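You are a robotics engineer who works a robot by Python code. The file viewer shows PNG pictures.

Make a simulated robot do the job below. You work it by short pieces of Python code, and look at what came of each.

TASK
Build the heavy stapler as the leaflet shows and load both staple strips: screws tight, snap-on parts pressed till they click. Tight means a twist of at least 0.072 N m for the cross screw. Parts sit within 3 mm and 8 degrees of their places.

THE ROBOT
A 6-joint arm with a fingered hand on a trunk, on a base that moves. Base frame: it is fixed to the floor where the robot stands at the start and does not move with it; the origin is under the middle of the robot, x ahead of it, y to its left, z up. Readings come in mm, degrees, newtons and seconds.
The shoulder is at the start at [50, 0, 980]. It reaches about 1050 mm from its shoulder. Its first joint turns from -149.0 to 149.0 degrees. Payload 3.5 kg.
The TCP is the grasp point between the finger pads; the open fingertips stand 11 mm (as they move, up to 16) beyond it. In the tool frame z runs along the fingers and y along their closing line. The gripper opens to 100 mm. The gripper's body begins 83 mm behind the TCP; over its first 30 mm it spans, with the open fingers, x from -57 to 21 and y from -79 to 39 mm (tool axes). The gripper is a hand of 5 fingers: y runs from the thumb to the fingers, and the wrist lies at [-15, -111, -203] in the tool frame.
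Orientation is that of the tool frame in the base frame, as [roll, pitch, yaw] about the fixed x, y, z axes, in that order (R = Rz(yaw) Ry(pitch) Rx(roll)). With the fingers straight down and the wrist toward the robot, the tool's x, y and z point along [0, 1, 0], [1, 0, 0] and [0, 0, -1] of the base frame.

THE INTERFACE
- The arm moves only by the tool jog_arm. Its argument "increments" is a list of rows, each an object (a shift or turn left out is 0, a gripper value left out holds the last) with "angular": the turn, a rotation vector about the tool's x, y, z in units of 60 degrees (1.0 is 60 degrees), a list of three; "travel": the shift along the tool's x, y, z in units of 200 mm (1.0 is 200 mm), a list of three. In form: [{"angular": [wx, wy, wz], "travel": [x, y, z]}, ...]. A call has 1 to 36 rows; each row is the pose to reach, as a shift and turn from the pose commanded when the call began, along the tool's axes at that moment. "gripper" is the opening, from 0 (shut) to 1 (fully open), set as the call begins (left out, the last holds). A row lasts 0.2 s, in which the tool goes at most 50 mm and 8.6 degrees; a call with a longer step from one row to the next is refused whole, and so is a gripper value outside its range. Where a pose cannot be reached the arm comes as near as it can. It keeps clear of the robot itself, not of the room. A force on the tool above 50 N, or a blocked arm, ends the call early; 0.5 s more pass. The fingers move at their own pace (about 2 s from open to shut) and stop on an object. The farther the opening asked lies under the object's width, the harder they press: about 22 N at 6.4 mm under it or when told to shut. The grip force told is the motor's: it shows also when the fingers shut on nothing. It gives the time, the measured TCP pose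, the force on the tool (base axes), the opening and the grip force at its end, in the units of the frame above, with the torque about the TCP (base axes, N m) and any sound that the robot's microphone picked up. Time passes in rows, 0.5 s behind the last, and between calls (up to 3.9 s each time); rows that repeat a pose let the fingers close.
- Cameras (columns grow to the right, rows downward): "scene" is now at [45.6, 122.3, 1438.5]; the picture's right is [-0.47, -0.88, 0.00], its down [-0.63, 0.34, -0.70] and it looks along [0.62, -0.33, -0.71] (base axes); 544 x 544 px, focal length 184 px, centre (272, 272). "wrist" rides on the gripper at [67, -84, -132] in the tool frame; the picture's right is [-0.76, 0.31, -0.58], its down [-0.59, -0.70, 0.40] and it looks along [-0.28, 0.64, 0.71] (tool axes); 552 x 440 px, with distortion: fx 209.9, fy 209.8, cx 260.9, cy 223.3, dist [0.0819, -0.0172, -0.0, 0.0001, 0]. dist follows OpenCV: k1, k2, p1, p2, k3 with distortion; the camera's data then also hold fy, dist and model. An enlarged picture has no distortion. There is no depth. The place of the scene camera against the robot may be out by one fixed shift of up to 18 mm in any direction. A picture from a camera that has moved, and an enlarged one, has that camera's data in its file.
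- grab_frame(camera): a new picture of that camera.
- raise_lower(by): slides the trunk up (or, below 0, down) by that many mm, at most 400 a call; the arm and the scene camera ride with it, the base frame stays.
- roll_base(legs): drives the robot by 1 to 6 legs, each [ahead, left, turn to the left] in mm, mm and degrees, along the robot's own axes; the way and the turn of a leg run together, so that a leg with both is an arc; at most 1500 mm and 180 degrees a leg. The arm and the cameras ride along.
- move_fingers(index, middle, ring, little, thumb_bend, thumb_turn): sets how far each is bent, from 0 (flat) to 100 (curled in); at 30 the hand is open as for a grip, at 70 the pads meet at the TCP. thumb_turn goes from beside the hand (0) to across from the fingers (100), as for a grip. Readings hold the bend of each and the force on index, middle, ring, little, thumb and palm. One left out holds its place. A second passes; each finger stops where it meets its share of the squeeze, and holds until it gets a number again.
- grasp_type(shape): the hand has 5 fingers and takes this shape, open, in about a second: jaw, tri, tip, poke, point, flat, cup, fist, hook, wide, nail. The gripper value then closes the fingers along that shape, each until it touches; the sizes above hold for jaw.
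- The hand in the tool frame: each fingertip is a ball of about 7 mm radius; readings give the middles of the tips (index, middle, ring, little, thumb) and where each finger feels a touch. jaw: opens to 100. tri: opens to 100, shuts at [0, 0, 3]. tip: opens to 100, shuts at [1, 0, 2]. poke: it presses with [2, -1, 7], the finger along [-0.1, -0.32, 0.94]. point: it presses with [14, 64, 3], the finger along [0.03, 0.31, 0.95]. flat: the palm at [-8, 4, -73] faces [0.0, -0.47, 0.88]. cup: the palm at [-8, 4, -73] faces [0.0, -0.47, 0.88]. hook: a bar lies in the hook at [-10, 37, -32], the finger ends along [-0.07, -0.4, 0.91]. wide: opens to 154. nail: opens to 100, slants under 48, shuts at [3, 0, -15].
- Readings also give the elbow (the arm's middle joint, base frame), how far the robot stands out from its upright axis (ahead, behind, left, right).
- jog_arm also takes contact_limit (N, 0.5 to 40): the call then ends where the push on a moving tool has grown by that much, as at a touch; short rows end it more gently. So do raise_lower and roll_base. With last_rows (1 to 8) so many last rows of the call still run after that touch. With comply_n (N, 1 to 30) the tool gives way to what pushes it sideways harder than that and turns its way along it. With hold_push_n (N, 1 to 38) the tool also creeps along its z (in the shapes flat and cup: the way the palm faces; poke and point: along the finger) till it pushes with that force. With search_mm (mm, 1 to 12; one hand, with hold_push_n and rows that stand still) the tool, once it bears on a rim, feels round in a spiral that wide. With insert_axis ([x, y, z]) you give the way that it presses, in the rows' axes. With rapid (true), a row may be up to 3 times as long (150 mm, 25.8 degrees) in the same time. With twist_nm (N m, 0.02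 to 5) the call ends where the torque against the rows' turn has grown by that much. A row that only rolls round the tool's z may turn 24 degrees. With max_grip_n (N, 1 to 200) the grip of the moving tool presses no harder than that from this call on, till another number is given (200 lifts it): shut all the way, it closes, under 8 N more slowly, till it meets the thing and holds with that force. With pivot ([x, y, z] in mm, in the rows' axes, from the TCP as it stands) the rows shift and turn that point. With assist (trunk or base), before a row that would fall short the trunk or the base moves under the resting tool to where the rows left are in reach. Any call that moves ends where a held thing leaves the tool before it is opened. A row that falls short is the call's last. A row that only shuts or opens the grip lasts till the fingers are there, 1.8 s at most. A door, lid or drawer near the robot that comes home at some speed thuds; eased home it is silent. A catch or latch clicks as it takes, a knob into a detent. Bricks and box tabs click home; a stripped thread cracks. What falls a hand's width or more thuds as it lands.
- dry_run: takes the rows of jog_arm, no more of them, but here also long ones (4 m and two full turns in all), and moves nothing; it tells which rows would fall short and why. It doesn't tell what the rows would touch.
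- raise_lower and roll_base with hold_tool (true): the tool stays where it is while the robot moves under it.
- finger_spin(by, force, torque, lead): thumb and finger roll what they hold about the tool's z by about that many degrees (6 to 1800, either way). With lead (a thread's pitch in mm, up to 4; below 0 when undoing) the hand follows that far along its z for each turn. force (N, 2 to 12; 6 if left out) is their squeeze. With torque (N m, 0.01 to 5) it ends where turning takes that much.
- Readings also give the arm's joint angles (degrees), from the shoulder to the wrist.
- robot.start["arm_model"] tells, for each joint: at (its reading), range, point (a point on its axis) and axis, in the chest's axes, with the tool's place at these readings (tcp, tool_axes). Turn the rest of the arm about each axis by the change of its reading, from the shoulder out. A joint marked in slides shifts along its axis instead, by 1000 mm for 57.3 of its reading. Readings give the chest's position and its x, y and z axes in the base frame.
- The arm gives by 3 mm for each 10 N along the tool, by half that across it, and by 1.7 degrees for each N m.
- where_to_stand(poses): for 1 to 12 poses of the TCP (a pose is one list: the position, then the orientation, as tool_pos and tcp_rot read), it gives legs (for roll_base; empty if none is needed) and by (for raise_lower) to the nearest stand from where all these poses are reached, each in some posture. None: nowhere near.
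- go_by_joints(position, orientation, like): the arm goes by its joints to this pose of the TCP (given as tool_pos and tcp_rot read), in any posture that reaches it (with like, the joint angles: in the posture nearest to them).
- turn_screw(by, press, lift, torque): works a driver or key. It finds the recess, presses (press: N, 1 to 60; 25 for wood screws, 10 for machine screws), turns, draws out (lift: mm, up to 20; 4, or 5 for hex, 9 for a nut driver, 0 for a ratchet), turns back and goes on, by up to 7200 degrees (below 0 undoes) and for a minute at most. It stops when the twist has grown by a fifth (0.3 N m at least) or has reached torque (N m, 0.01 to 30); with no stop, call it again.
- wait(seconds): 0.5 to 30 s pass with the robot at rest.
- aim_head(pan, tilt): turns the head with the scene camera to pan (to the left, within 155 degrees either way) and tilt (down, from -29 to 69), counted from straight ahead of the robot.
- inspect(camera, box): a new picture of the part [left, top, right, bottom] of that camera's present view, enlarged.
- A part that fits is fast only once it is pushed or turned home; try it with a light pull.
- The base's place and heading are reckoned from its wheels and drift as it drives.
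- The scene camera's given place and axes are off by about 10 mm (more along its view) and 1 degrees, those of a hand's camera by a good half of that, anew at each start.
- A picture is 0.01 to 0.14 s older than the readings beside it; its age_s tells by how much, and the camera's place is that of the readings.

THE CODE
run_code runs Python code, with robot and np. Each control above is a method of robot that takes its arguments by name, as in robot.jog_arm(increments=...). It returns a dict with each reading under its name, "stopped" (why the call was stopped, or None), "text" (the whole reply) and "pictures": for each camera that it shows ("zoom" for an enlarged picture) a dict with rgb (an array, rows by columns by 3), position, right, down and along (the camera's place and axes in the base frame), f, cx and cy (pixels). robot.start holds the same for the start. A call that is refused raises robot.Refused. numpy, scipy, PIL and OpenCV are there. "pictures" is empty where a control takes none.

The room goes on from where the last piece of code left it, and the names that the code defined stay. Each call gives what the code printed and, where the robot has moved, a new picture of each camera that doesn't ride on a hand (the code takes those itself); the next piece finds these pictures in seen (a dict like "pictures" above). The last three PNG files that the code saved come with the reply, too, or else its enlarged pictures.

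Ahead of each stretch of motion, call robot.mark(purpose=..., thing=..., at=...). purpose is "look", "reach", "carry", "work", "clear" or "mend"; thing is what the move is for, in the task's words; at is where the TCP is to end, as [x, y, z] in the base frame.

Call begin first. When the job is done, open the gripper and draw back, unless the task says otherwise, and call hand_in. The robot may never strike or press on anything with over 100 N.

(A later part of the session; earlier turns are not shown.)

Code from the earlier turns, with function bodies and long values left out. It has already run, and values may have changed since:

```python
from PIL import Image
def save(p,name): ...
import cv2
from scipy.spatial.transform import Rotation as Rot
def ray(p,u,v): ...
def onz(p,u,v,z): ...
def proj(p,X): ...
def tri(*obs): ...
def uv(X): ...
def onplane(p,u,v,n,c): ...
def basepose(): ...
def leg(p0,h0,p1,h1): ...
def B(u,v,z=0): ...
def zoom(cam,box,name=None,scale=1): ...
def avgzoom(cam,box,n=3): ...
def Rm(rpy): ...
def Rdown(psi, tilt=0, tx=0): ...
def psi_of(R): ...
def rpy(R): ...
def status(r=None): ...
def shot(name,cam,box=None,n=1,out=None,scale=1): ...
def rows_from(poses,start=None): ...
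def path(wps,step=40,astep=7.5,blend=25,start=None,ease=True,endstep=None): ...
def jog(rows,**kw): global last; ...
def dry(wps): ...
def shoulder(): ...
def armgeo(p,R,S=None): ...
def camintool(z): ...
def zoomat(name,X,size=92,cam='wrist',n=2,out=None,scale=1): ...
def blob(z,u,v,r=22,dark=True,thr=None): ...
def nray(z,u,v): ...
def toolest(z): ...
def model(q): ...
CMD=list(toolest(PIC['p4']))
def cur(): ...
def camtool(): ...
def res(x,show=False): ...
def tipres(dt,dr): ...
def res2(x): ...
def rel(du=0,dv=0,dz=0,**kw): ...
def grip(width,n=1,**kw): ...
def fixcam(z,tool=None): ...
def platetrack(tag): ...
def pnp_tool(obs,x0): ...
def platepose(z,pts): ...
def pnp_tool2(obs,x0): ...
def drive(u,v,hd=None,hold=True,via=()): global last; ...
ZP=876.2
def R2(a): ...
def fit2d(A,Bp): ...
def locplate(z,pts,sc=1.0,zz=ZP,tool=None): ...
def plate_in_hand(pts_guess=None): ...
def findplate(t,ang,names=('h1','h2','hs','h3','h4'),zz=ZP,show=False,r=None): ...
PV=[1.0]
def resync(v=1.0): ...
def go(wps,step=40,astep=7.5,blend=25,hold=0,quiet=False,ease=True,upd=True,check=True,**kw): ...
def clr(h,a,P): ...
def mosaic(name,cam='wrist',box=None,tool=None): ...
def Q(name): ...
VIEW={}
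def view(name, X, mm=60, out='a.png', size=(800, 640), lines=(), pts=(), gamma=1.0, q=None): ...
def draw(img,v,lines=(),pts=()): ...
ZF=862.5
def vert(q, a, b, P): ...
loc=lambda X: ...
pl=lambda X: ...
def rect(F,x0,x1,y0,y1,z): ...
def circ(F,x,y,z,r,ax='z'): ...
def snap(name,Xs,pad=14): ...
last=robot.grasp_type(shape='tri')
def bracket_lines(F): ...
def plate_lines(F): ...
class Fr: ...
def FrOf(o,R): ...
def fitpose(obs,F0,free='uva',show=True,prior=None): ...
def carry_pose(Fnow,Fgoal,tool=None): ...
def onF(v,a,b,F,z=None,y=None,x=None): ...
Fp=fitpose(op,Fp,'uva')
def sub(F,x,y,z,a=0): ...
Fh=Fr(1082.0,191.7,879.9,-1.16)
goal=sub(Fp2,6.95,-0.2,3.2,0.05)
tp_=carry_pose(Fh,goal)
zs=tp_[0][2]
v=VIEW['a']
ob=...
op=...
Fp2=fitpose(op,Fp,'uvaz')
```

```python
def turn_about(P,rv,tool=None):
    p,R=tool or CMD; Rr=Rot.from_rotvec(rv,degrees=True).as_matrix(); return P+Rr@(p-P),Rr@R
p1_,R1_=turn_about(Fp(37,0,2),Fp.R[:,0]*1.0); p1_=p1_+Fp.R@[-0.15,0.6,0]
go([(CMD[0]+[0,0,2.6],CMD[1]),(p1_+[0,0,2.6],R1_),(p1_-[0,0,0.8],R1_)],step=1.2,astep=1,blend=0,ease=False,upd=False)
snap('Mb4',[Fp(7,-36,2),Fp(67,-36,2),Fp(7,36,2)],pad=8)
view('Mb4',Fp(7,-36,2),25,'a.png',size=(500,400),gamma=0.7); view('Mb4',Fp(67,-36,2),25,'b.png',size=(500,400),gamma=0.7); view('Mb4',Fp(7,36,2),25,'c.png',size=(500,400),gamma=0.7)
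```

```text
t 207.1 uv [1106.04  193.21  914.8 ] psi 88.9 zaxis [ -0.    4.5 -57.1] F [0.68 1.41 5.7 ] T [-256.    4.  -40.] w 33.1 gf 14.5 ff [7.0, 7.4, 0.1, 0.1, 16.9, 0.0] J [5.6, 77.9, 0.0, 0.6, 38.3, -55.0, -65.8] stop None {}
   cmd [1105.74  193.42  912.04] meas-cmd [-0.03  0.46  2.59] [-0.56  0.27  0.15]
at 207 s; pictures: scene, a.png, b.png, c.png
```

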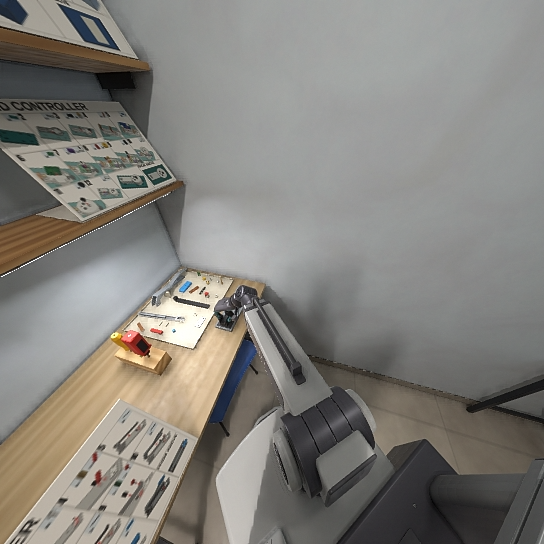

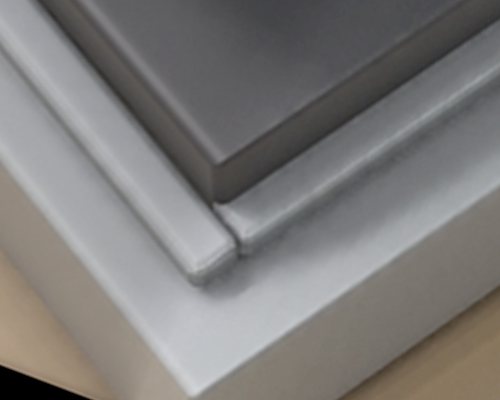

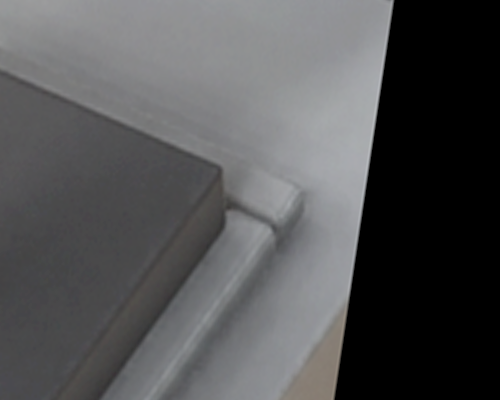

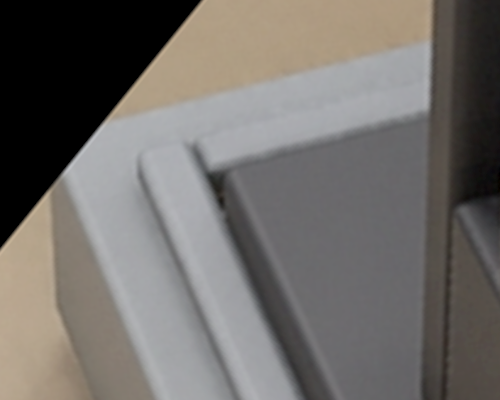

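```python
p1_=CMD[0]+Fp.R@[0,0.5,0]; R1_=CMD[1]
go([(CMD[0]+[0,0,3.4],CMD[1]),(p1_+[0,0,3.4],R1_),(p1_-[0,0,0.3],R1_)],step=1.2,astep=1,blend=0,ease=False,upd=False)
snap('Mb4',[Fp(7,-36,2),Fp(67,-36,2),Fp(7,36,2)],pad=8)
view('Mb4',Fp(7,-36,2),25,'a.png',size=(500,400),gamma=0.7); view('Mb4',Fp(67,-36,2),25,'b.png',size=(500,400),gamma=0.7); view('Mb4',Fp(7,36,2),25,'c.png',size=(500,400),gamma=0.7)
```

```text
t 208.7 uv [1105.99  193.43  914.9 ] psi 88.9 zaxis [ -0.    4.5 -57.1] F [1.35 1.68 6.5 ] T [-220.    6.    0.] w 32.8 gf 14.4 ff [7.1, 7.5, 0.1, 0.0, 17.9, 0.0] J [5.6, 77.9, 0.0, 0.6, 38.2, -54.9, -65.8] stop None {}
   cmd [1105.75  193.92  911.74] meas-cmd [-0.08  0.17  2.98] [-0.57  0.27  0.15]
at 209 s; pictures: scene, a.png, b.png, c.png
```

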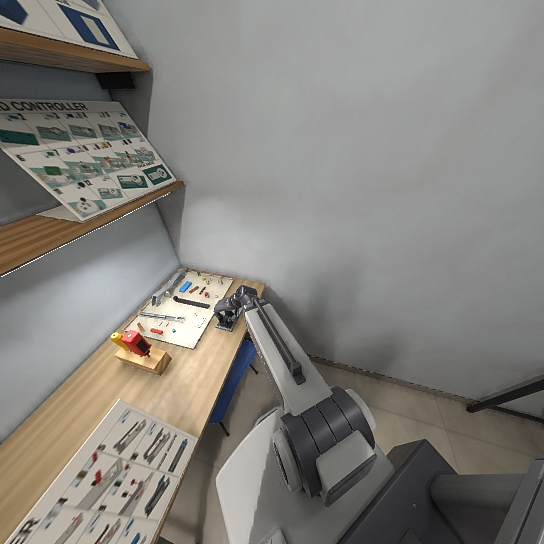

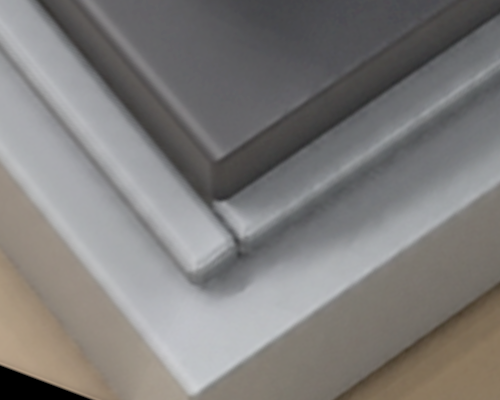

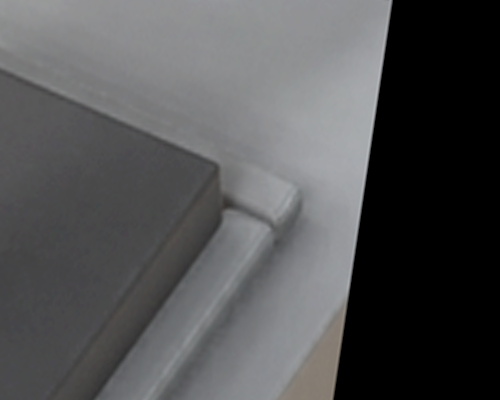

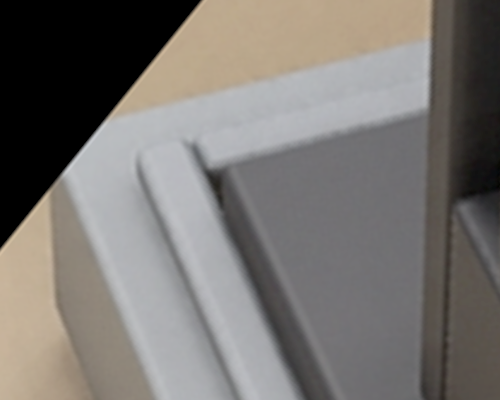

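```python
def tile(vs,out='a.png',cols=3,gamma=0.7):
    ims=[((v['rgb']/255.)**gamma*255).astype(np.uint8) for v in vs]
    while len(ims)%cols: ims.append(np.zeros_like(ims[0]))
    Image.fromarray(np.vstack([np.hstack(ims[i:i+cols]) for i in range(0,len(ims),cols)])).save(out)
vs=[view(n,Fp(*P),20,'/tmp/x.png',size=(360,300)) for n in ('Mb3','Mb4') for P in ((7,-36,4),(67,-36,4),(7,36,4))]
tile(vs)
for v,P in zip(vs[3:],((7,-36),(67,-36),(7,36))): print(proj(v,Fp(*P,4))[0]-proj(v,Fp(*P,0))[0])
```

```text
[  0.   -30.37]
[  0.   -43.02]
[  0.  -46.8]
at 209 s; pictures: x.png, a.png
```

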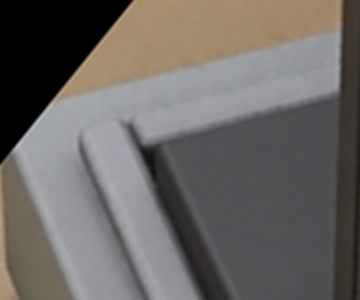

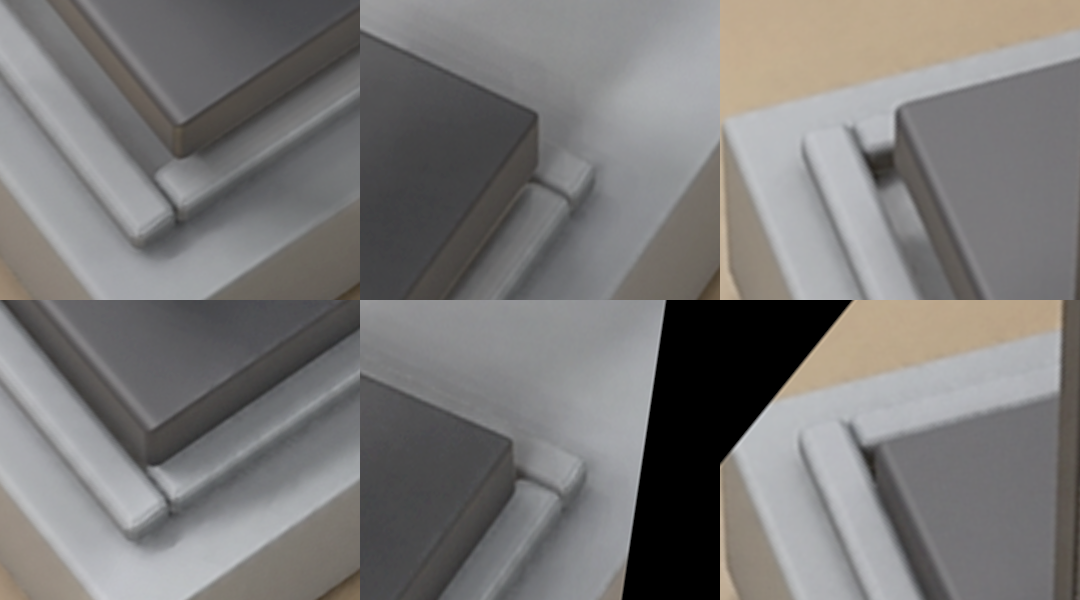

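```python
p1_=CMD[0]+Fp.R@[0,1.0,0]; R1_=CMD[1]
go([(CMD[0]+[0,0,4.2],CMD[1]),(p1_+[0,0,4.2],R1_),(p1_,R1_)],step=1.2,astep=1,blend=0,ease=False,upd=False)
snap('Mb5',[Fp(7,-36,2),Fp(67,-36,2),Fp(7,36,2)],pad=8)
def view(name,X,mm=60,out='a.png',size=(800,640),lines=(),pts=(),gamma=1.0,q=None):
    q=q or Q(name); o=np.array(q['position']); al=np.array(X,float)-o; D=np.linalg.norm(al); al/=D
    rt=np.cross(al,[0,0,1.]); rt/=np.linalg.norm(rt); dn=np.cross(al,rt); f=size[0]*D/mm
    v=dict(position=o,right=rt,down=dn,along=al,f=f,cx=size[0]/2,cy=size[1]/2,cam=q['cam'],src=name)
    gx,gy=np.meshgrid(np.arange(size[0])+0.5,np.arange(size[1])+0.5)
    P=o+al+((gx-v['cx'])/f)[...,None]*rt+((gy-v['cy'])/f)[...,None]*dn
    uvp=proj(q,P.reshape(-1,3)).reshape(size[1],size[0],2).astype(np.float32)-0.5
    img=cv2.remap(q['rgb'],uvp[...,0],uvp[...,1],cv2.INTER_CUBIC); v['rgb']=img.copy()
    if gamma!=1: img=((img/255.)**gamma*255).astype(np.uint8)
    draw(img,v,lines,pts); v['img']=img
    if out: VIEW[out[0]]=v; Image.fromarray(img).save(out)
    return v
def tile(vs,out='a.png',cols=3):
    ims=[v['img'] for v in vs]
    while len(ims)%cols: ims.append(np.zeros_like(ims[0]))
    Image.fromarray(np.vstack([np.hstack(ims[i:i+cols]) for i in range(0,len(ims),cols)])).save(out)
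tile([view('Mb5',Fp(*P),20,None,size=(360,300),gamma=0.7) for P in ((7,-36,4),(67,-36,4),(7,36,4))])
```

```text
t 210.3 uv [1104.06  195.09  915.  ] psi 88.9 zaxis [ -0.    4.6 -57.1] F [-0.27 -0.46  5.8 ] T [-177.   65.  -30.] w 32.0 gf 13.4 ff [6.5, 6.5, 0.0, 0.1, 17.3, 0.1] J [5.5, 78.0, 0.0, 0.7, 38.3, -55.0, -65.7] stop None {}
   cmd [1105.77  194.92  911.74] meas-cmd [-0.31 -0.23  3.53] [-0.49  0.22  0.11]
at 210 s; pictures: scene, a.png
```

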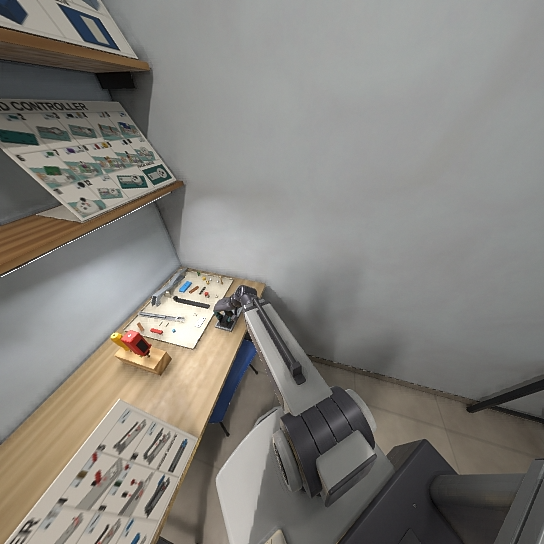

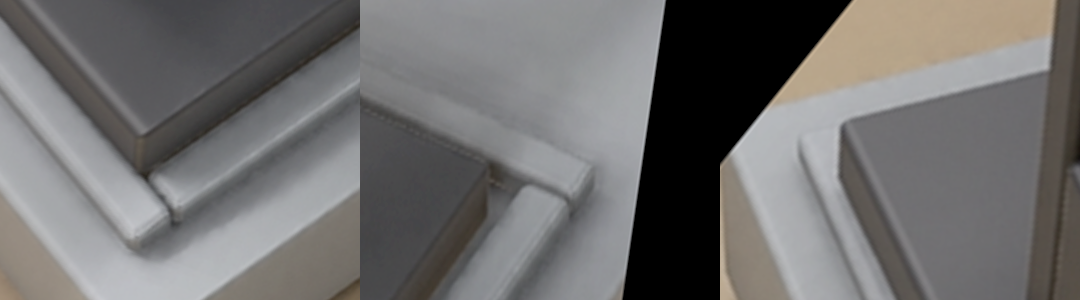

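```python
p0_=CMD[0].copy(); R1_=turn_about(Fp(37,0,2),[0,0,-0.4])[1]
go([(p0_+[0,0,2.2],CMD[1]),(p0_+Fp.R@[1.6,0,2.2],R1_),(p0_+Fp.R@[1.6,0,0.5],R1_)],step=0.8,astep=1,blend=0,ease=False,upd=False)
snap('Mb5',[Fp(7,-36,2),Fp(67,-36,2),Fp(7,36,2)],pad=8)
tile([view('Mb5',Fp(*P),20,None,size=(360,300),gamma=0.7) for P in ((7,-36,4),(67,-36,4),(7,36,4))])
```

```text
t 211.8 uv [1106.06  193.99  915.6 ] psi 88.5 zaxis [  0.3   4.7 -57.1] F [-0.82  0.25  3.8 ] T [-177.   65.   10.] w 32.0 gf 14.0 ff [6.4, 6.2, 0.0, 0.0, 16.9, 0.1] J [5.5, 77.9, 0.0, 0.6, 38.2, -54.5, -65.6] stop None {}
   cmd [1107.37  194.88  912.24] meas-cmd [-0.34 -1.01  2.26] [-0.37 -0.01  0.09]
at 212 s; pictures: scene, a.png
```

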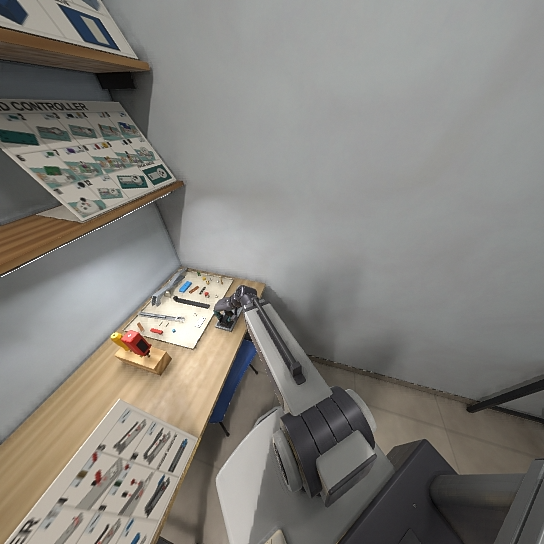

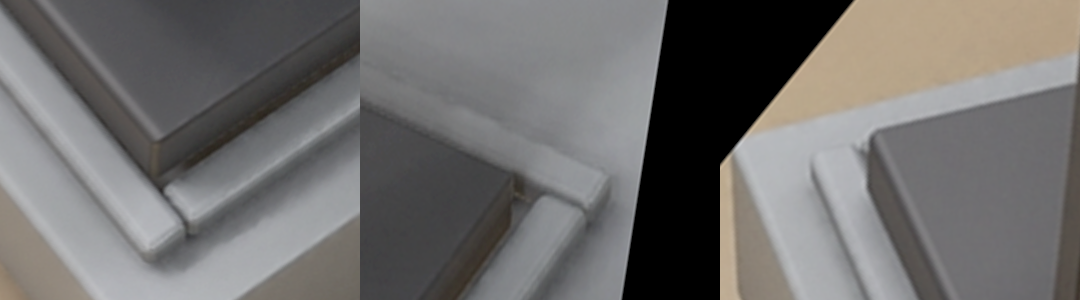

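```python
p0_=CMD[0].copy(); R1_=turn_about(Fp(37,0,2),Fp.R[:,0]*-0.8)[1]
go([(p0_+[0,0,1.3],CMD[1]),(p0_+Fp.R@[1.3,0.4,1.3],R1_),(p0_+Fp.R@[1.3,0.4,-0.3],R1_)],step=0.8,astep=1,blend=0,ease=False,upd=False)
snap('Mb5',[Fp(7,-36,2),Fp(67,-36,2),Fp(7,36,2)],pad=8)
tile([view('Mb5',Fp(*P),20,None,size=(360,300),gamma=0.7) for P in ((7,-36,4),(67,-36,4),(7,36,4))])
```

```text
t 213.1 uv [1107.96  195.46  914.5 ] psi 88.6 zaxis [  0.5   4.  -57.2] F [-2.69  0.69  1.3 ] T [-70.   9.  40.] w 31.9 gf 14.3 ff [6.2, 6.0, 0.0, 0.1, 16.4, 0.1] J [5.4, 78.0, 0.0, 0.7, 37.5, -54.6, -65.2] stop None {}
   cmd [1108.68  195.25  911.94] meas-cmd [-0.71 -0.01  2.45] [-0.16 -0.2   0.18]
at 213 s; pictures: scene, a.png
```

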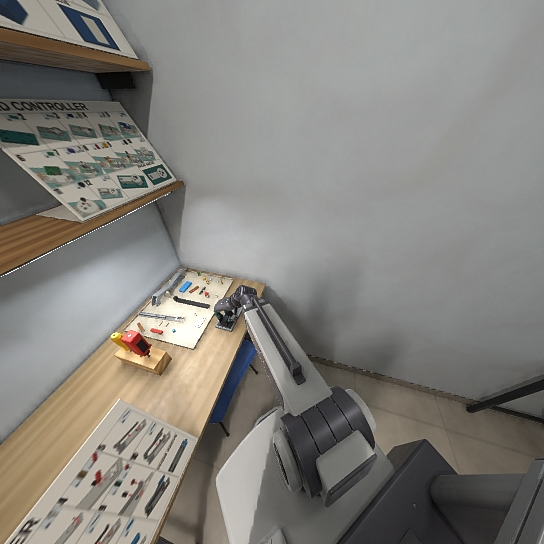

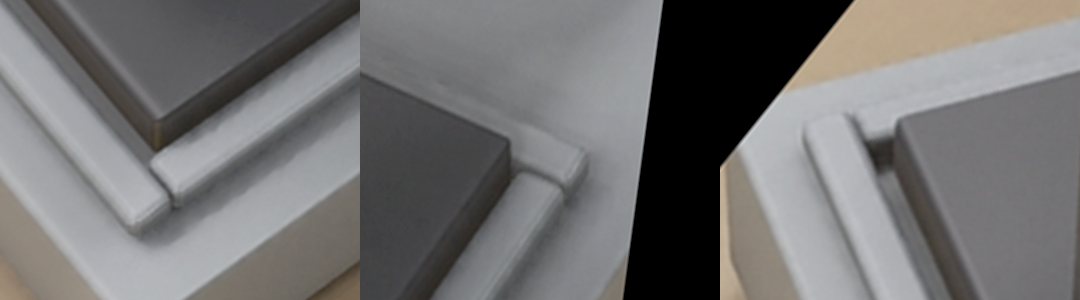

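```python
Fa=Fr(1082.8+0.5,327.4-3.5,ZF+2,-92.0)   # x_s of the anvil points to -v
robot.mark(purpose='clear',thing='hinge bracket',at=list(CMD[0]+[0,0,40]))
grip(56,n=2); PV[0]=3
go([(CMD[0]+[0,0,34],Rdown(88.5))],step=25,quiet=True)
snap('Mb6',rect(Fp,0,72,-44,44,0)+[Fp(10,0,46)],pad=6)
last=robot.grasp_type(shape='nail'); print(last['fingertips'])
print(armgeo(Fa(0,0,30),Rdown(-92)),armgeo(Fa(0,0,60),Rdown(-75)))
robot.mark(purpose='reach',thing='anvil',at=list(Fa(0,0,0)))
go([(B(1125,250,965),Rdown(10)),(Fa(0,0,60),Rdown(-70)),(Fa(0,0,28),Rdown(-92))],gripper=0.39)
print(last['fingertips'],last['bend'])
snap('Ma',rect(Fa,-15,15,-29,29,0)+[Fa(0,0,30)])
view('Ma',Fa(0,0,12),110,'a.png',size=(900,760))
view('Mb6',Fp(36,0,5),130,'b.png',gamma=0.7)
```

```text
[[1.8, 55.5, 0.3], [-8.3, -9.0, -26.3], [-23.4, -16.9, -40.7], [-32.5, -16.0, -49.0], [0.0, -57.7, 3.0]]
{'W': array([1072.18,  435.36, 1097.5 ]), 'L': 753, 'elev': -9, 'bend': 115} {'W': array([1040.08,  427.24, 1127.5 ]), 'L': 729, 'elev': -7, 'bend': 112}
Traceback (most recent call last):
  File "code80", line 10, in <module>
    go([(B(1125,250,965),Rdown(10)),(Fa(0,0,60),Rdown(-70)),(Fa(0,0,28),Rdown(-92))],gripper=0.39)
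    ~~^^^^^^^^^^^^^^^^^^^^^^^^^^^^^^^^^^^^^^^^^^^^^^^^^^^^^^^^^^^^^^^^^^^^^^^^^^^^^^^^^^^^^^^^^^^^
  File "code49", line 8, in go
    if not tx.startswith('every row is in reach'): raise RuntimeError(tx)
                                                   ^^^^^^^^^^^^^^^^^^^^^^
RuntimeError: would fall short: row 4, 5, 26 (row 4: joint 3 at its end (1 is at the shoulder); short by 2.0 mm and 4.0 degrees; another posture of the arm reaches the last pose; with assist the robot looks for a place from which the rows are in reach)
fingertips at the last pose, as now bent (base frame): [[1020.0, -452.0, 893.0], [1053.0, -396.0, 919.0], [1047.0, -381.0, 934.0], [1040.0, -375.0, 942.0], [1092.0, -365.0, 890.0]]
at 217 s; pictures: scene, 503_zoom.png, 504_zoom.png, 505_zoom.png
```

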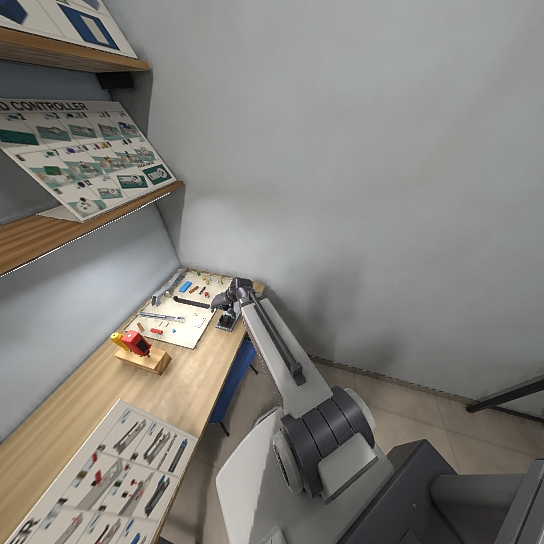

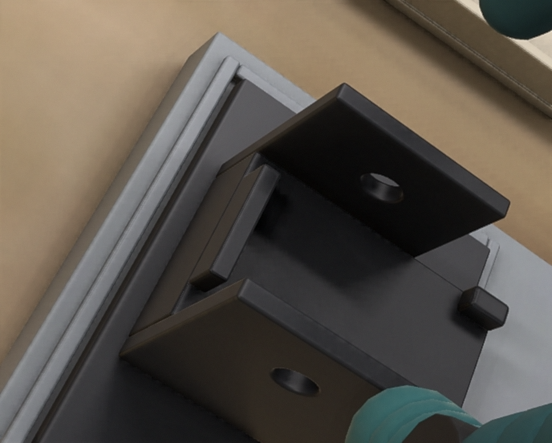

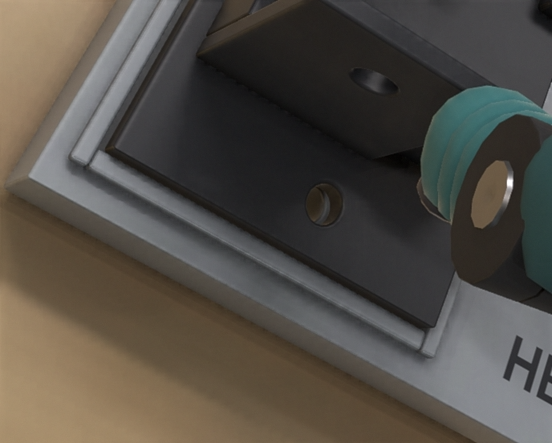

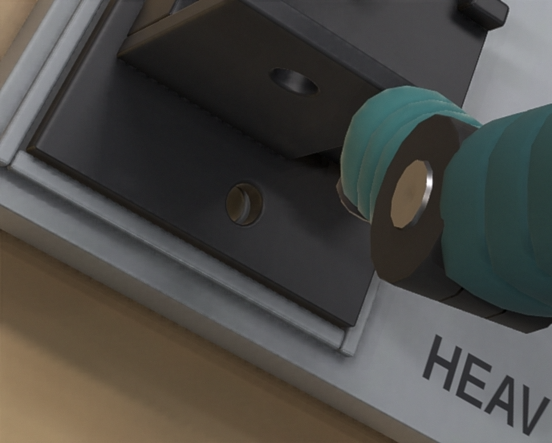

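```python
Image.new('RGB',(8,8)).save('a.png')
for ps_,zz in ((-92,0),(-92,15),(-82,30)): print(armgeo(Fa(0,0,zz),Rdown(ps_)))
go([(B(1150,250,960),Rdown(45)),(B(1125,310,945),Rdown(-25)),(Fa(0,0,32),Rdown(-82))],gripper=0.39)
print(last['fingertips'],last['bend'])
snap('Ma',rect(Fa,-15,15,-29,29,0)+[Fa(0,0,30)])
view('Ma',Fa(0,0,12),110,'a.png',size=(900,760))
```

```text
{'W': array([1072.18,  435.36, 1067.5 ]), 'L': 759, 'elev': -11, 'bend': 113}
{'W': array([1072.18,  435.36, 1082.5 ]), 'L': 756, 'elev': -10, 'bend': 114}
{'W': array([1053.  ,  431.73, 1097.5 ]), 'L': 742, 'elev': -9, 'bend': 112}
t 222.8 uv [1084.29  325.49  897.  ] psi -81.9 zaxis [  0.3  -0.2 -57.3] F [-0.71 -0.55  0.9 ] T [ 11. -30. -20.] w 38.5 gf 0.0 ff [0.0, 0.0, 0.1, 0.0, 0.0, 0.1] J [-20.7, 81.4, 0.0, 15.1, -20.8, -112.4, 144.7] stop None {}
   cmd [1084.04  324.64  896.67] meas-cmd [1.59 1.6  0.37] [-0.17 -0.34  0.13]
[[2.1, 26.2, -12.7], [-8.9, -12.0, -31.8], [-23.4, -16.9, -40.7], [-32.5, -16.0, -49.0], [0.7, -27.7, -13.6]] [65.0, 91.0, 93.0, 96.0, 44.0, 100.0]
at 223 s; pictures: scene, a.png
```

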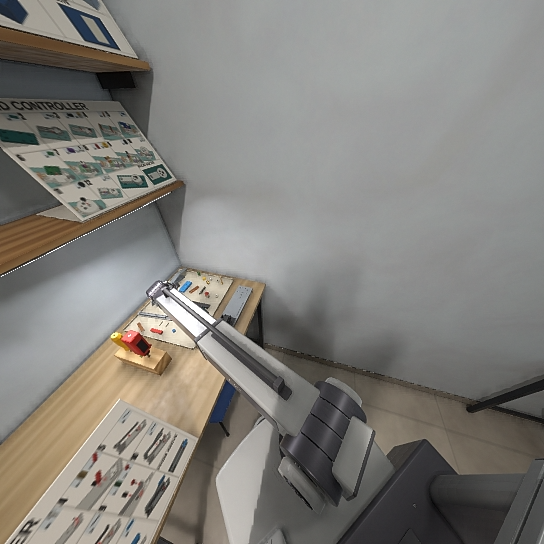

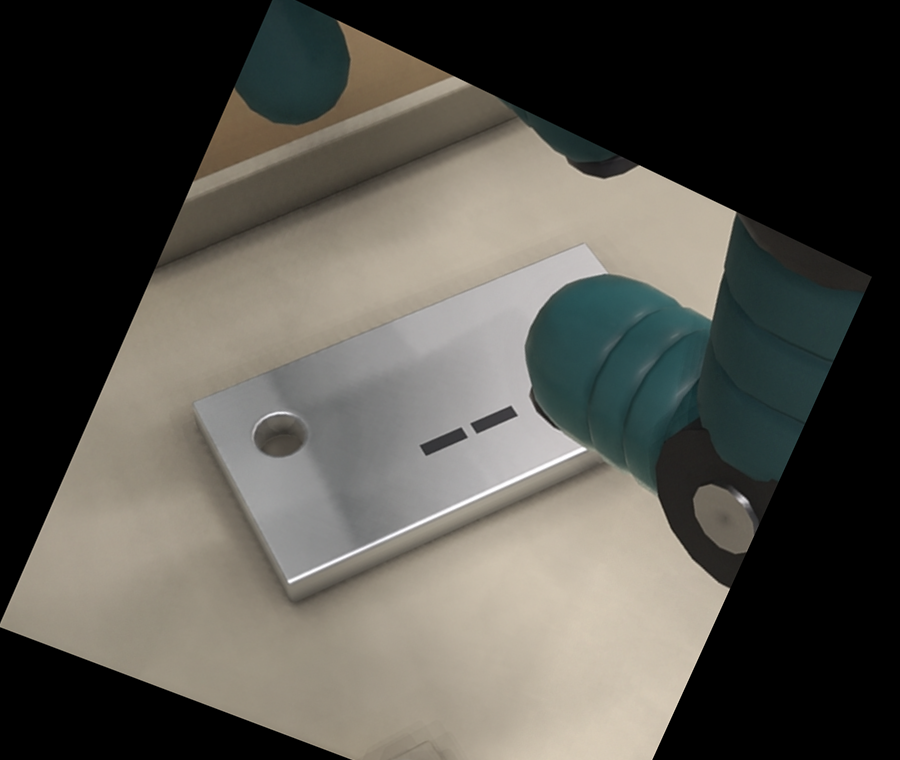

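```python
va=VIEW['a']; vb=view('M1',Fa(0,10,2),70,'b.png',size=(700,560))
```

```text
at 223 s; pictures: b.png
```

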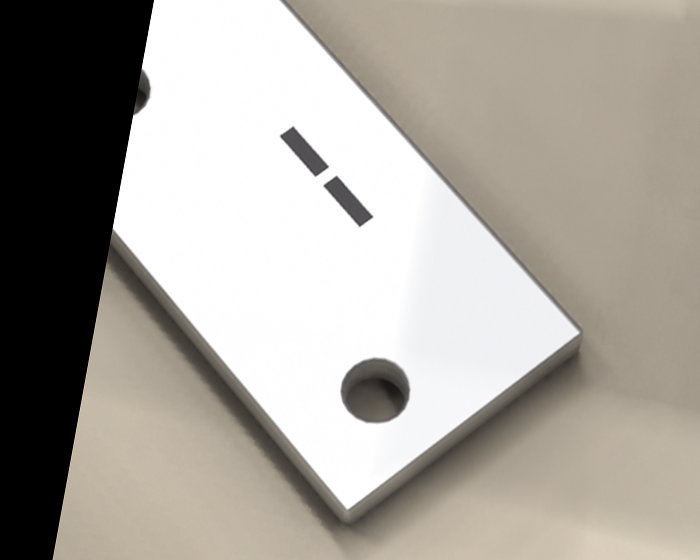

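```python
for n,pa,pb in [('hole',(280,434),(375.5,390)),('c_near',(193,403),(347,512)),('c_far',(289,582),(582,331)),('groove',(469,430.5),(326.5,176.5))]:
    X,e=tri((va,*pa),(vb,*pb)); print(n,uv(X),e)
for zz in (866.5,868,870): 
    P=[onz(va,*p,zz) for p in [(193,403),(289,582),(585,243),(280,434),(469,430.5)]]; print(zz,[uv(x)[:2] for x in P],np.linalg.norm(P[0]-P[1]),np.linalg.norm(P[0]-P[2]),vert(va,294,603,P[1]))
```

```text
hole [1104.16  316.75  870.39] [0.7, 0.7]
c_near [1111.48  306.69  869.93] [0.8, 0.8]
c_far [1112.64  335.99  870.37] [0.8, 0.8]
groove [1083.73  328.11  870.47] [0.7, 0.7]
866.5 [array([1110.02,  304.  ]), array([1111.12,  333.73]), array([1051.31,  306.28]), array([1102.5 ,  313.99]), array([1081.48,  325.58])] 29.74299422222829 58.74996585967524 (np.float64(861.2920064208831), np.float64(0.18007620586952458))
868 [array([1110.3,  305.1]), array([1111.39,  334.55]), array([1052.13,  307.35]), array([1102.85,  314.99]), array([1082.03,  326.47])] 29.46993417148309 58.210602924690974 (np.float64(862.8398191925354), np.float64(0.17842298906344184))
870 [array([1110.68,  306.55]), array([1111.76,  335.64]), array([1053.23,  308.78]), array([1103.32,  316.33]), array([1082.76,  327.67])] 29.105854103822818 57.49145234471191 (np.float64(864.9035695547379), np.float64(0.17621869998865403))
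at 223 s; pictures: none, as the robot has not moved
```

```python
ZF=865.0; Fa=Fr(1082.5,322.2,ZF,-92.2); Rg=Rdown(-92.2); mid=np.array([1.4,-0.75,0])
G=Fa(0,0,-2)-Rg@mid
go([(G+[0,0,14],Rg),(G,Rg)],step=10,blend=4,quiet=True)
r=jog([{'travel':[0,0,0]}]*5,hold_push_n=3); status()
r=jog([{'travel':[0,0,0]}]*6,gripper=0.0,max_grip_n=5,hold_push_n=3); status(); print(last['fingertips'])
resync(3); GR=(CMD[0].copy(),CMD[1].copy())
robot.mark(purpose='carry',thing='anvil',at=list(Fp(256.7,0,-6)))
rel(dz=14,step=7,ease=False); print(last['fingertips'])
snap('Ma2',rect(Fa,-15,15,-29,29,14))
view('Ma2',Fa(0,0,16),90,'a.png',size=(900,760))
```

```text
t 226.2 uv [1080.82  321.15  859.1 ] psi -92.2 zaxis [  0.1  -0.  -57.3] F [ 0.55 -0.71  1.5 ] T [22.  4. 30.] w 40.2 gf 0.1 ff [1.2, 0.0, 0.0, 0.0, 0.9, 0.0] J [-19.5, 78.7, 0.0, 15.9, -15.2, -112.7, 154.8] stop None {}
t 228.8 uv [1081.79  322.03  860.  ] psi -92.3 zaxis [  0.1  -0.1 -57.3] F [-0.68  0.23  4.  ] T [-56.   7. -10.] w 23.5 gf 4.7 ff [5.1, 0.1, 0.1, 0.0, 5.4, 0.1] J [-19.5, 78.7, 0.0, 15.9, -15.2, -112.7, 154.8] stop None {}
[[2.5, 18.6, -15.5], [-8.4, -14.4, -47.6], [-22.6, -18.8, -52.0], [-32.6, -18.0, -60.4], [2.5, -21.6, -14.5]]
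t 229.7 uv [1080.56  322.47  871.9 ] psi -92.2 zaxis [  0.1  -0.  -57.3] F [-0.74 -0.19 -0.7 ] T [-36.  -3.  30.] w 22.3 gf 4.9 ff [4.2, 0.0, 0.0, 0.1, 4.2, 0.1] J [-19.5, 79.6, 0.0, 15.8, -15.3, -113.6, 154.6] stop None {}
   cmd [1081.1   322.55  872.02] meas-cmd [-0.26  0.79 -1.9 ] [ 0.03  0.05 -0.02]
[[2.8, 17.8, -13.4], [-8.4, -14.4, -47.6], [-22.8, -18.6, -54.4], [-31.7, -18.4, -61.1], [2.1, -19.5, -14.6]]
at 230 s; pictures: scene, a.png
```

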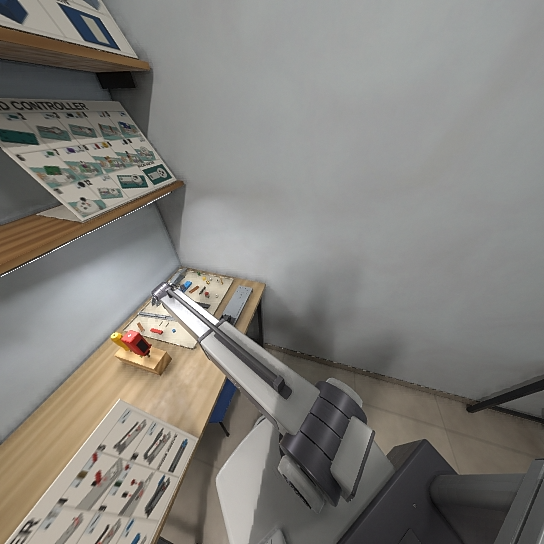

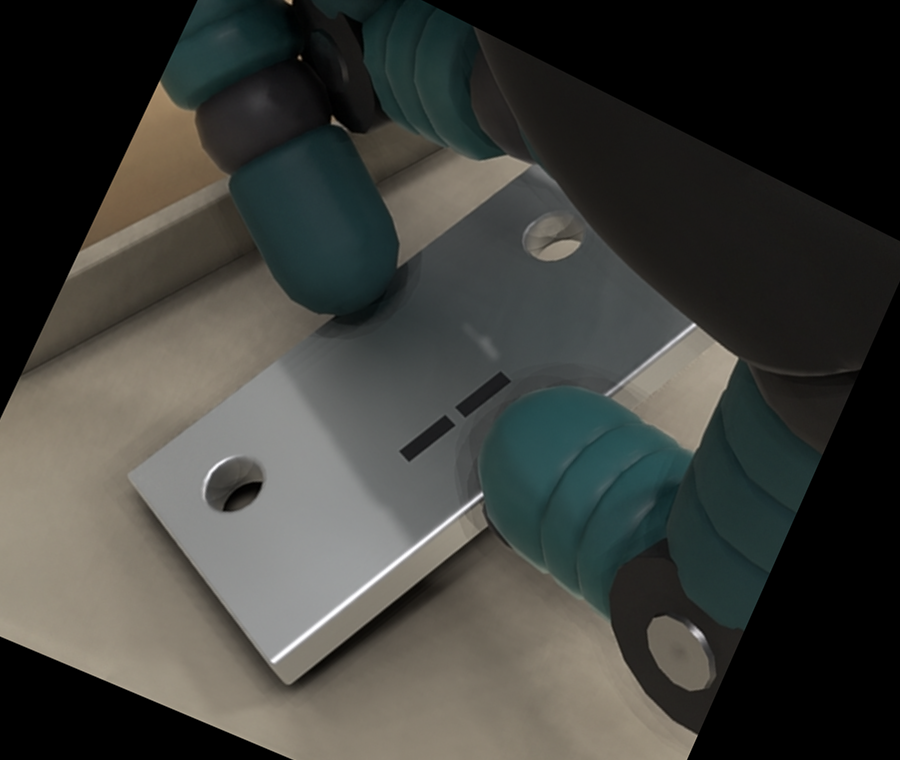

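```python
v=VIEW['a']
print([onF(va,*p,Fa,z=5) for p in [(193,403),(289,582),(585,243),(280,434),(469,430.5),(423,450),(515,411)]])
AN=dict(c1=(14.5,28.75,5),c2=(-14.5,28.75,5),h1=(5.0,21,5),h2=(5.0,-21,5),g=(-5.5,0,5),g1=(-5.5,7.1,5),g2=(-5.5,-7.1,5))
ob=[(v,AN[n],p) for n,p in dict(c1=(127,476),c2=(271,663),h1=(233,484),h2=(553,236),g=(455,415),g1=(405,457),g2=(506,376)).items()]
Fh=fitpose(ob,Fr(Fa.u,Fa.v,Fa.z+12,Fa.a),'uvazpr'); print([uv(Fh(x,y,0)) for x in (-14.5,14.5) for y in (-28.75,28.75)], CMD[1].T@(Fh(0,0,2.5)-CMD[0]))
```

```text
[array([14.55, 28.76,  5.  ]), array([-14.55,  28.72,   5.  ]), array([ 14.53, -28.73,   5.  ]), array([ 5.07, 21.03,  5.  ]), array([-5.47,  0.05,  5.  ]), array([-5.39,  6.45,  5.  ]), array([-5.55, -6.47,  5.  ])]
Fr(1082.73,320.39,874.72,-94.32,p=3.45,r=-16.16) res [0.04 0.17 0.03 0.09 0.13 0.64 0.56]
[array([1056.25,  336.42,  883.58]), array([1111.4 ,  333.22,  867.61]), array([1054.07,  307.56,  881.84]), array([1109.21,  304.35,  865.86])] [ 2.41  2.28 -5.1 ]
at 230 s; pictures: none, as the robot has not moved
```

```python
AN.update(g1=(-5.5,6.45,5),g2=(-5.5,-6.45,5))
def darkpts(v,F,names,r=2.2):
    ob=[]
    for n in names:
        a,b=proj(v,F(*AN[n]))[0]; ob.append((n,round(a),round(b)))
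    return ob
rel(dz=-3,step=3,ease=False,gripper=0.0,max_grip_n=9,hold=2,quiet=True)
rel(dz=9,step=3,ease=False); print(last['fingertips'])
snap('Ma2',rect(Fa,-15,15,-29,29,18))
view('Ma2',Fa(0,0,20),90,'a.png',size=(900,760))
```

```text
t 231.3 uv [1081.17  322.18  878.6 ] psi -92.2 zaxis [  0.1  -0.  -57.3] F [ 0.69  0.41 -0.7 ] T [-25. -32.  30.] w 22.0 gf 9.2 ff [8.1, 0.1, 0.0, 0.0, 7.9, 0.0] J [-19.5, 80.1, 0.0, 15.8, -15.3, -114.0, 154.4] stop None {}
   cmd [1080.79  322.23  878.11] meas-cmd [0.17 0.39 0.01] [ 0.02 -0.01 -0.01]
[[2.8, 17.8, -13.4], [-8.1, -15.0, -48.7], [-23.4, -19.4, -55.6], [-32.1, -16.7, -62.0], [2.1, -19.5, -14.6]]
at 231 s; pictures: scene, a.png
```

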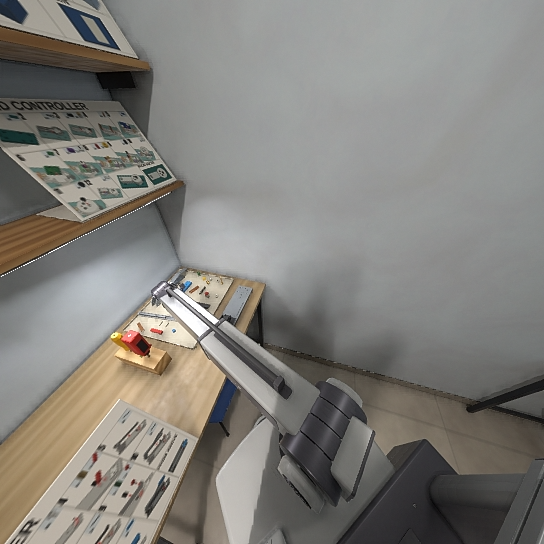

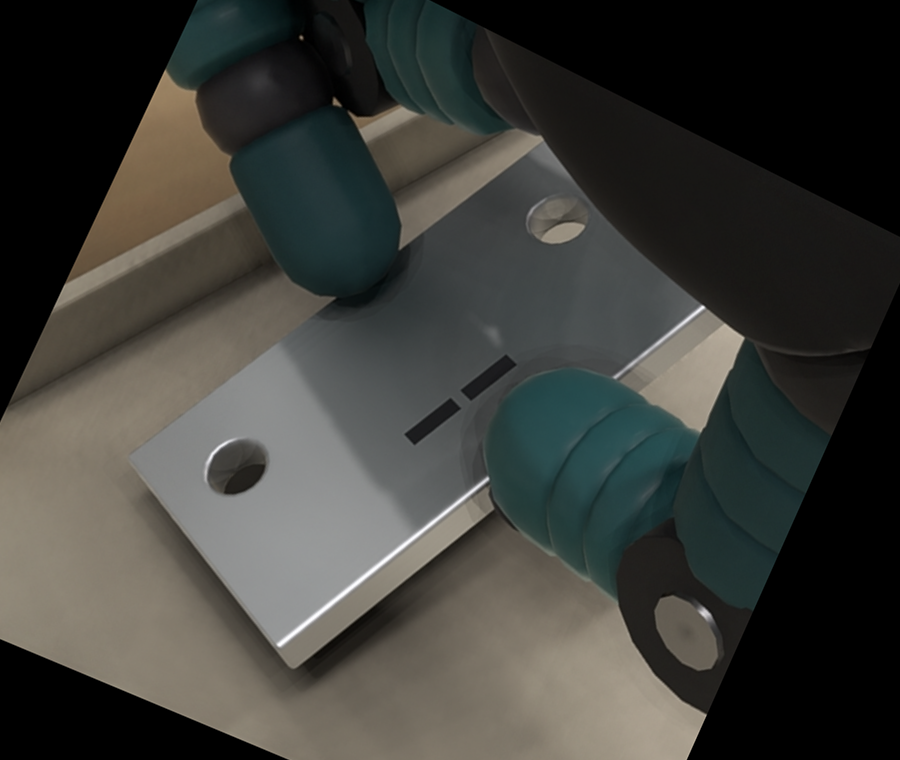

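```python
v=VIEW['a']
ob=[(v,AN[n],p) for n,p in dict(c1=(130,458),c2=(276,645),h1=(236,466),h2=(557,219),g=(460,399),g1=(410,440),g2=(511,359)).items()]
Fh=fitpose(ob,Fr(Fh.u,Fh.v,Fh.z+6,Fh.a,Fh.p,Fh.r),'uvazpr')
def inhand(F,tool=None): p,R=tool or CMD; return (R.T@(F(0,0,0)-p),R.T@F.R)
def toolfor(ih,F): R=F.R@ih[1].T; return F(0,0,0)-R@ih[0],R
def partnow(ih,tool=None): p,R=tool or CMD; return FrOf(p+R@ih[0],R@ih[1])
IH=inhand(Fh); Fp=Fr(1074.2,192.3,ZP,-1.5)
T=toolfor(IH,sub(Fp,256.7,0,10)); print(uv(T[0]),armgeo(*T))
go([(B(1110,315,905),Rdown(-75)),(B(1240,255,915),Rdown(-25,-8)),(T[0]+[0,0,18],T[1]),T],step=30,astep=6,blend=15)
print(last['fingertips'])
snap('Ma3',rect(Fp,215,288,-43,43,0)+[Fp(256,0,20)],pad=6)
view('Ma3',Fp(256,0,5),100,'a.png',size=(1000,850))
```

```text
Fr(1081.93,320.11,880.48,-94.27,p=3.35,r=-15.84) res [0.05 0.04 0.1  0.05 0.03 0.1  0.07]
[1328.91  185.07  883.45] {'W': array([1204.77,  116.14, 1066.73]), 'L': 594, 'elev': -14, 'bend': 36}
t 236.4 uv [1327.66  185.72  883.9 ] psi -0.7 zaxis [  3.8  15.8 -55. ] F [-0.3  -0.11  0.  ] T [ 46. -27. -30.] w 21.5 gf 8.9 ff [8.7, 0.0, 0.1, 0.0, 8.7, 0.0] J [7.2, 75.9, 0.0, 6.6, -22.6, -36.5, 56.6] stop None {}
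   cmd [1328.59  184.94  883.43] meas-cmd [-1.06 -0.41 -0.08] [ 0.17  0.1  -0.23]
[[2.8, 17.8, -13.4], [-8.1, -15.0, -48.7], [-23.4, -19.4, -55.6], [-32.1, -16.7, -62.0], [1.9, -20.2, -14.2]]
at 236 s; pictures: scene, a.png
```

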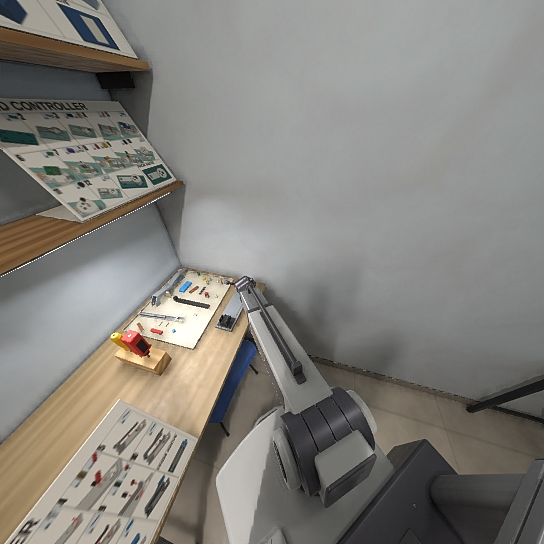

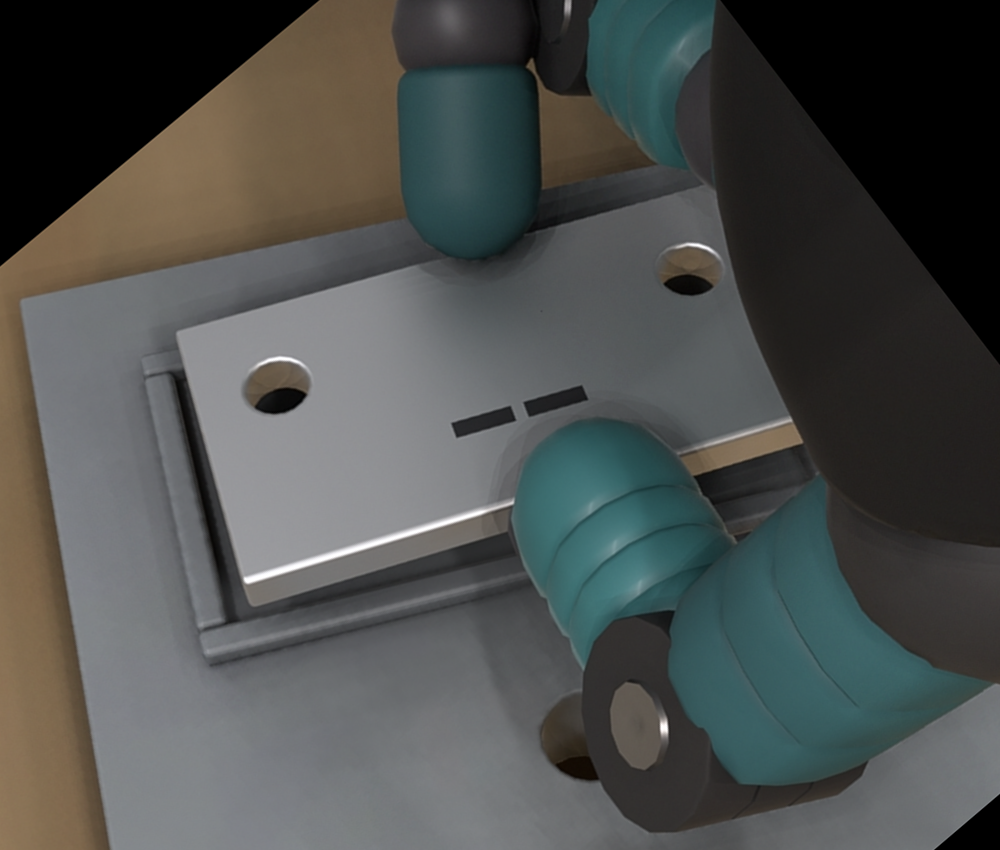

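```python
v=VIEW['a']
ob=[(v,AN[n],p) for n,p in dict(c1=(176,332),c2=(243,581),h1=(277,384),h2=(690,268),g=(519,411),g1=(453,430),g2=(586,393)).items()]
Fh=fitpose(ob,partnow(IH),'uvazpr'); print(partnow(IH))
op=[(v,(288.4,43.3,0),(20,299)),(v,(274.7,32.1,1.6),(141,357)),(v,(238.8,32.1,1.6),(206,652)),(v,(241.2,29.7,1.6),(224,623))]
Fq=fitpose(op,Fp,'uv'); Fq=fitpose(op,Fp,'uva'); fitpose(op,Fp,'uvaz')
print(Fq.inv(Fh(0,0,0)),Fh.a-Fq.a, [onF(v,*p,Fq,z=0) for p in [(109,848),(78,660),(400,221),(655,168),(541,738),(585,780)]],[onF(v,*p,Fq,z=1.6) for p in [(520,583),(803,449),(735,515)]])
```

```text
Fr(1329.80,185.25,886.40,0.06,p=-2.22,r=-3.55) res [0.08 0.05 0.16 0.02 0.07 0.08 0.12]
Fr(1330.49,185.45,886.17,-1.57,p=0.03,r=0.05)
Fr(1076.33,193.39,876.20,-1.50,p=0.00,r=0.00) res [0.28 0.42 0.31 0.04]
Fr(1076.51,191.69,876.20,-1.13,p=0.00,r=0.00) res [0.11 0.43 0.24 0.13]
Fr(1075.76,191.77,877.22,-1.15,p=0.00,r=0.00) res [0.24 0.33 0.13 0.14]
[253.37  -1.44  10.2 ] 1.190706205618439 [array([222.56,  43.95,   0.  ]), array([242.03,  43.82,   0.  ]), array([287.78,   0.68,   0.  ]), array([287.51, -29.71,   0.  ]), array([222.01,   4.28,   0.  ]), array([216.91,   1.69,   0.  ])] [array([237.46,   1.66,   1.6 ]), array([244.53, -30.42,   1.6 ]), array([238.97, -20.95,   1.6 ])]
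at 236 s; pictures: none, as the robot has not moved
```

```python
Fq=fitpose(op,Fr(Fq.u,Fq.v,ZP,-1.6),'uv'); IH=inhand(Fh)
T=toolfor(IH,sub(Fq,256.75,0,3.2))
go([(T[0]+[0,0,4],T[1]),T],step=4,astep=2,blend=2,upd=False,contact_limit=2.5)
snap('Ma4',rect(Fp,235,288,-30,43,0),pad=6)
view('Ma4',Fq(256,5,3),80,'a.png',size=(900,700),lines=[rect(Fq,241.2,272.3,-29.7,29.7,1.6)])
```

```text
Fr(1076.28,193.84,876.20,-1.60,p=0.00,r=0.00) res [0.34 0.42 0.34 0.06]
t 237.8 uv [1333.17  185.31  876.  ] psi -2.3 zaxis [  2.   18.9 -54.1] F [-0.28  0.04 -0.4 ] T [-16. -12.  10.] w 20.7 gf 8.4 ff [7.8, 0.0, 0.0, 0.0, 7.7, 0.0] J [8.2, 75.4, 0.0, 6.9, -18.1, -35.5, 56.1] stop None {}
   cmd [1331.6   186.58  876.46] meas-cmd [ 1.3  -0.99 -0.49] [-0.05  0.3   0.  ]
at 238 s; pictures: scene, a.png
```

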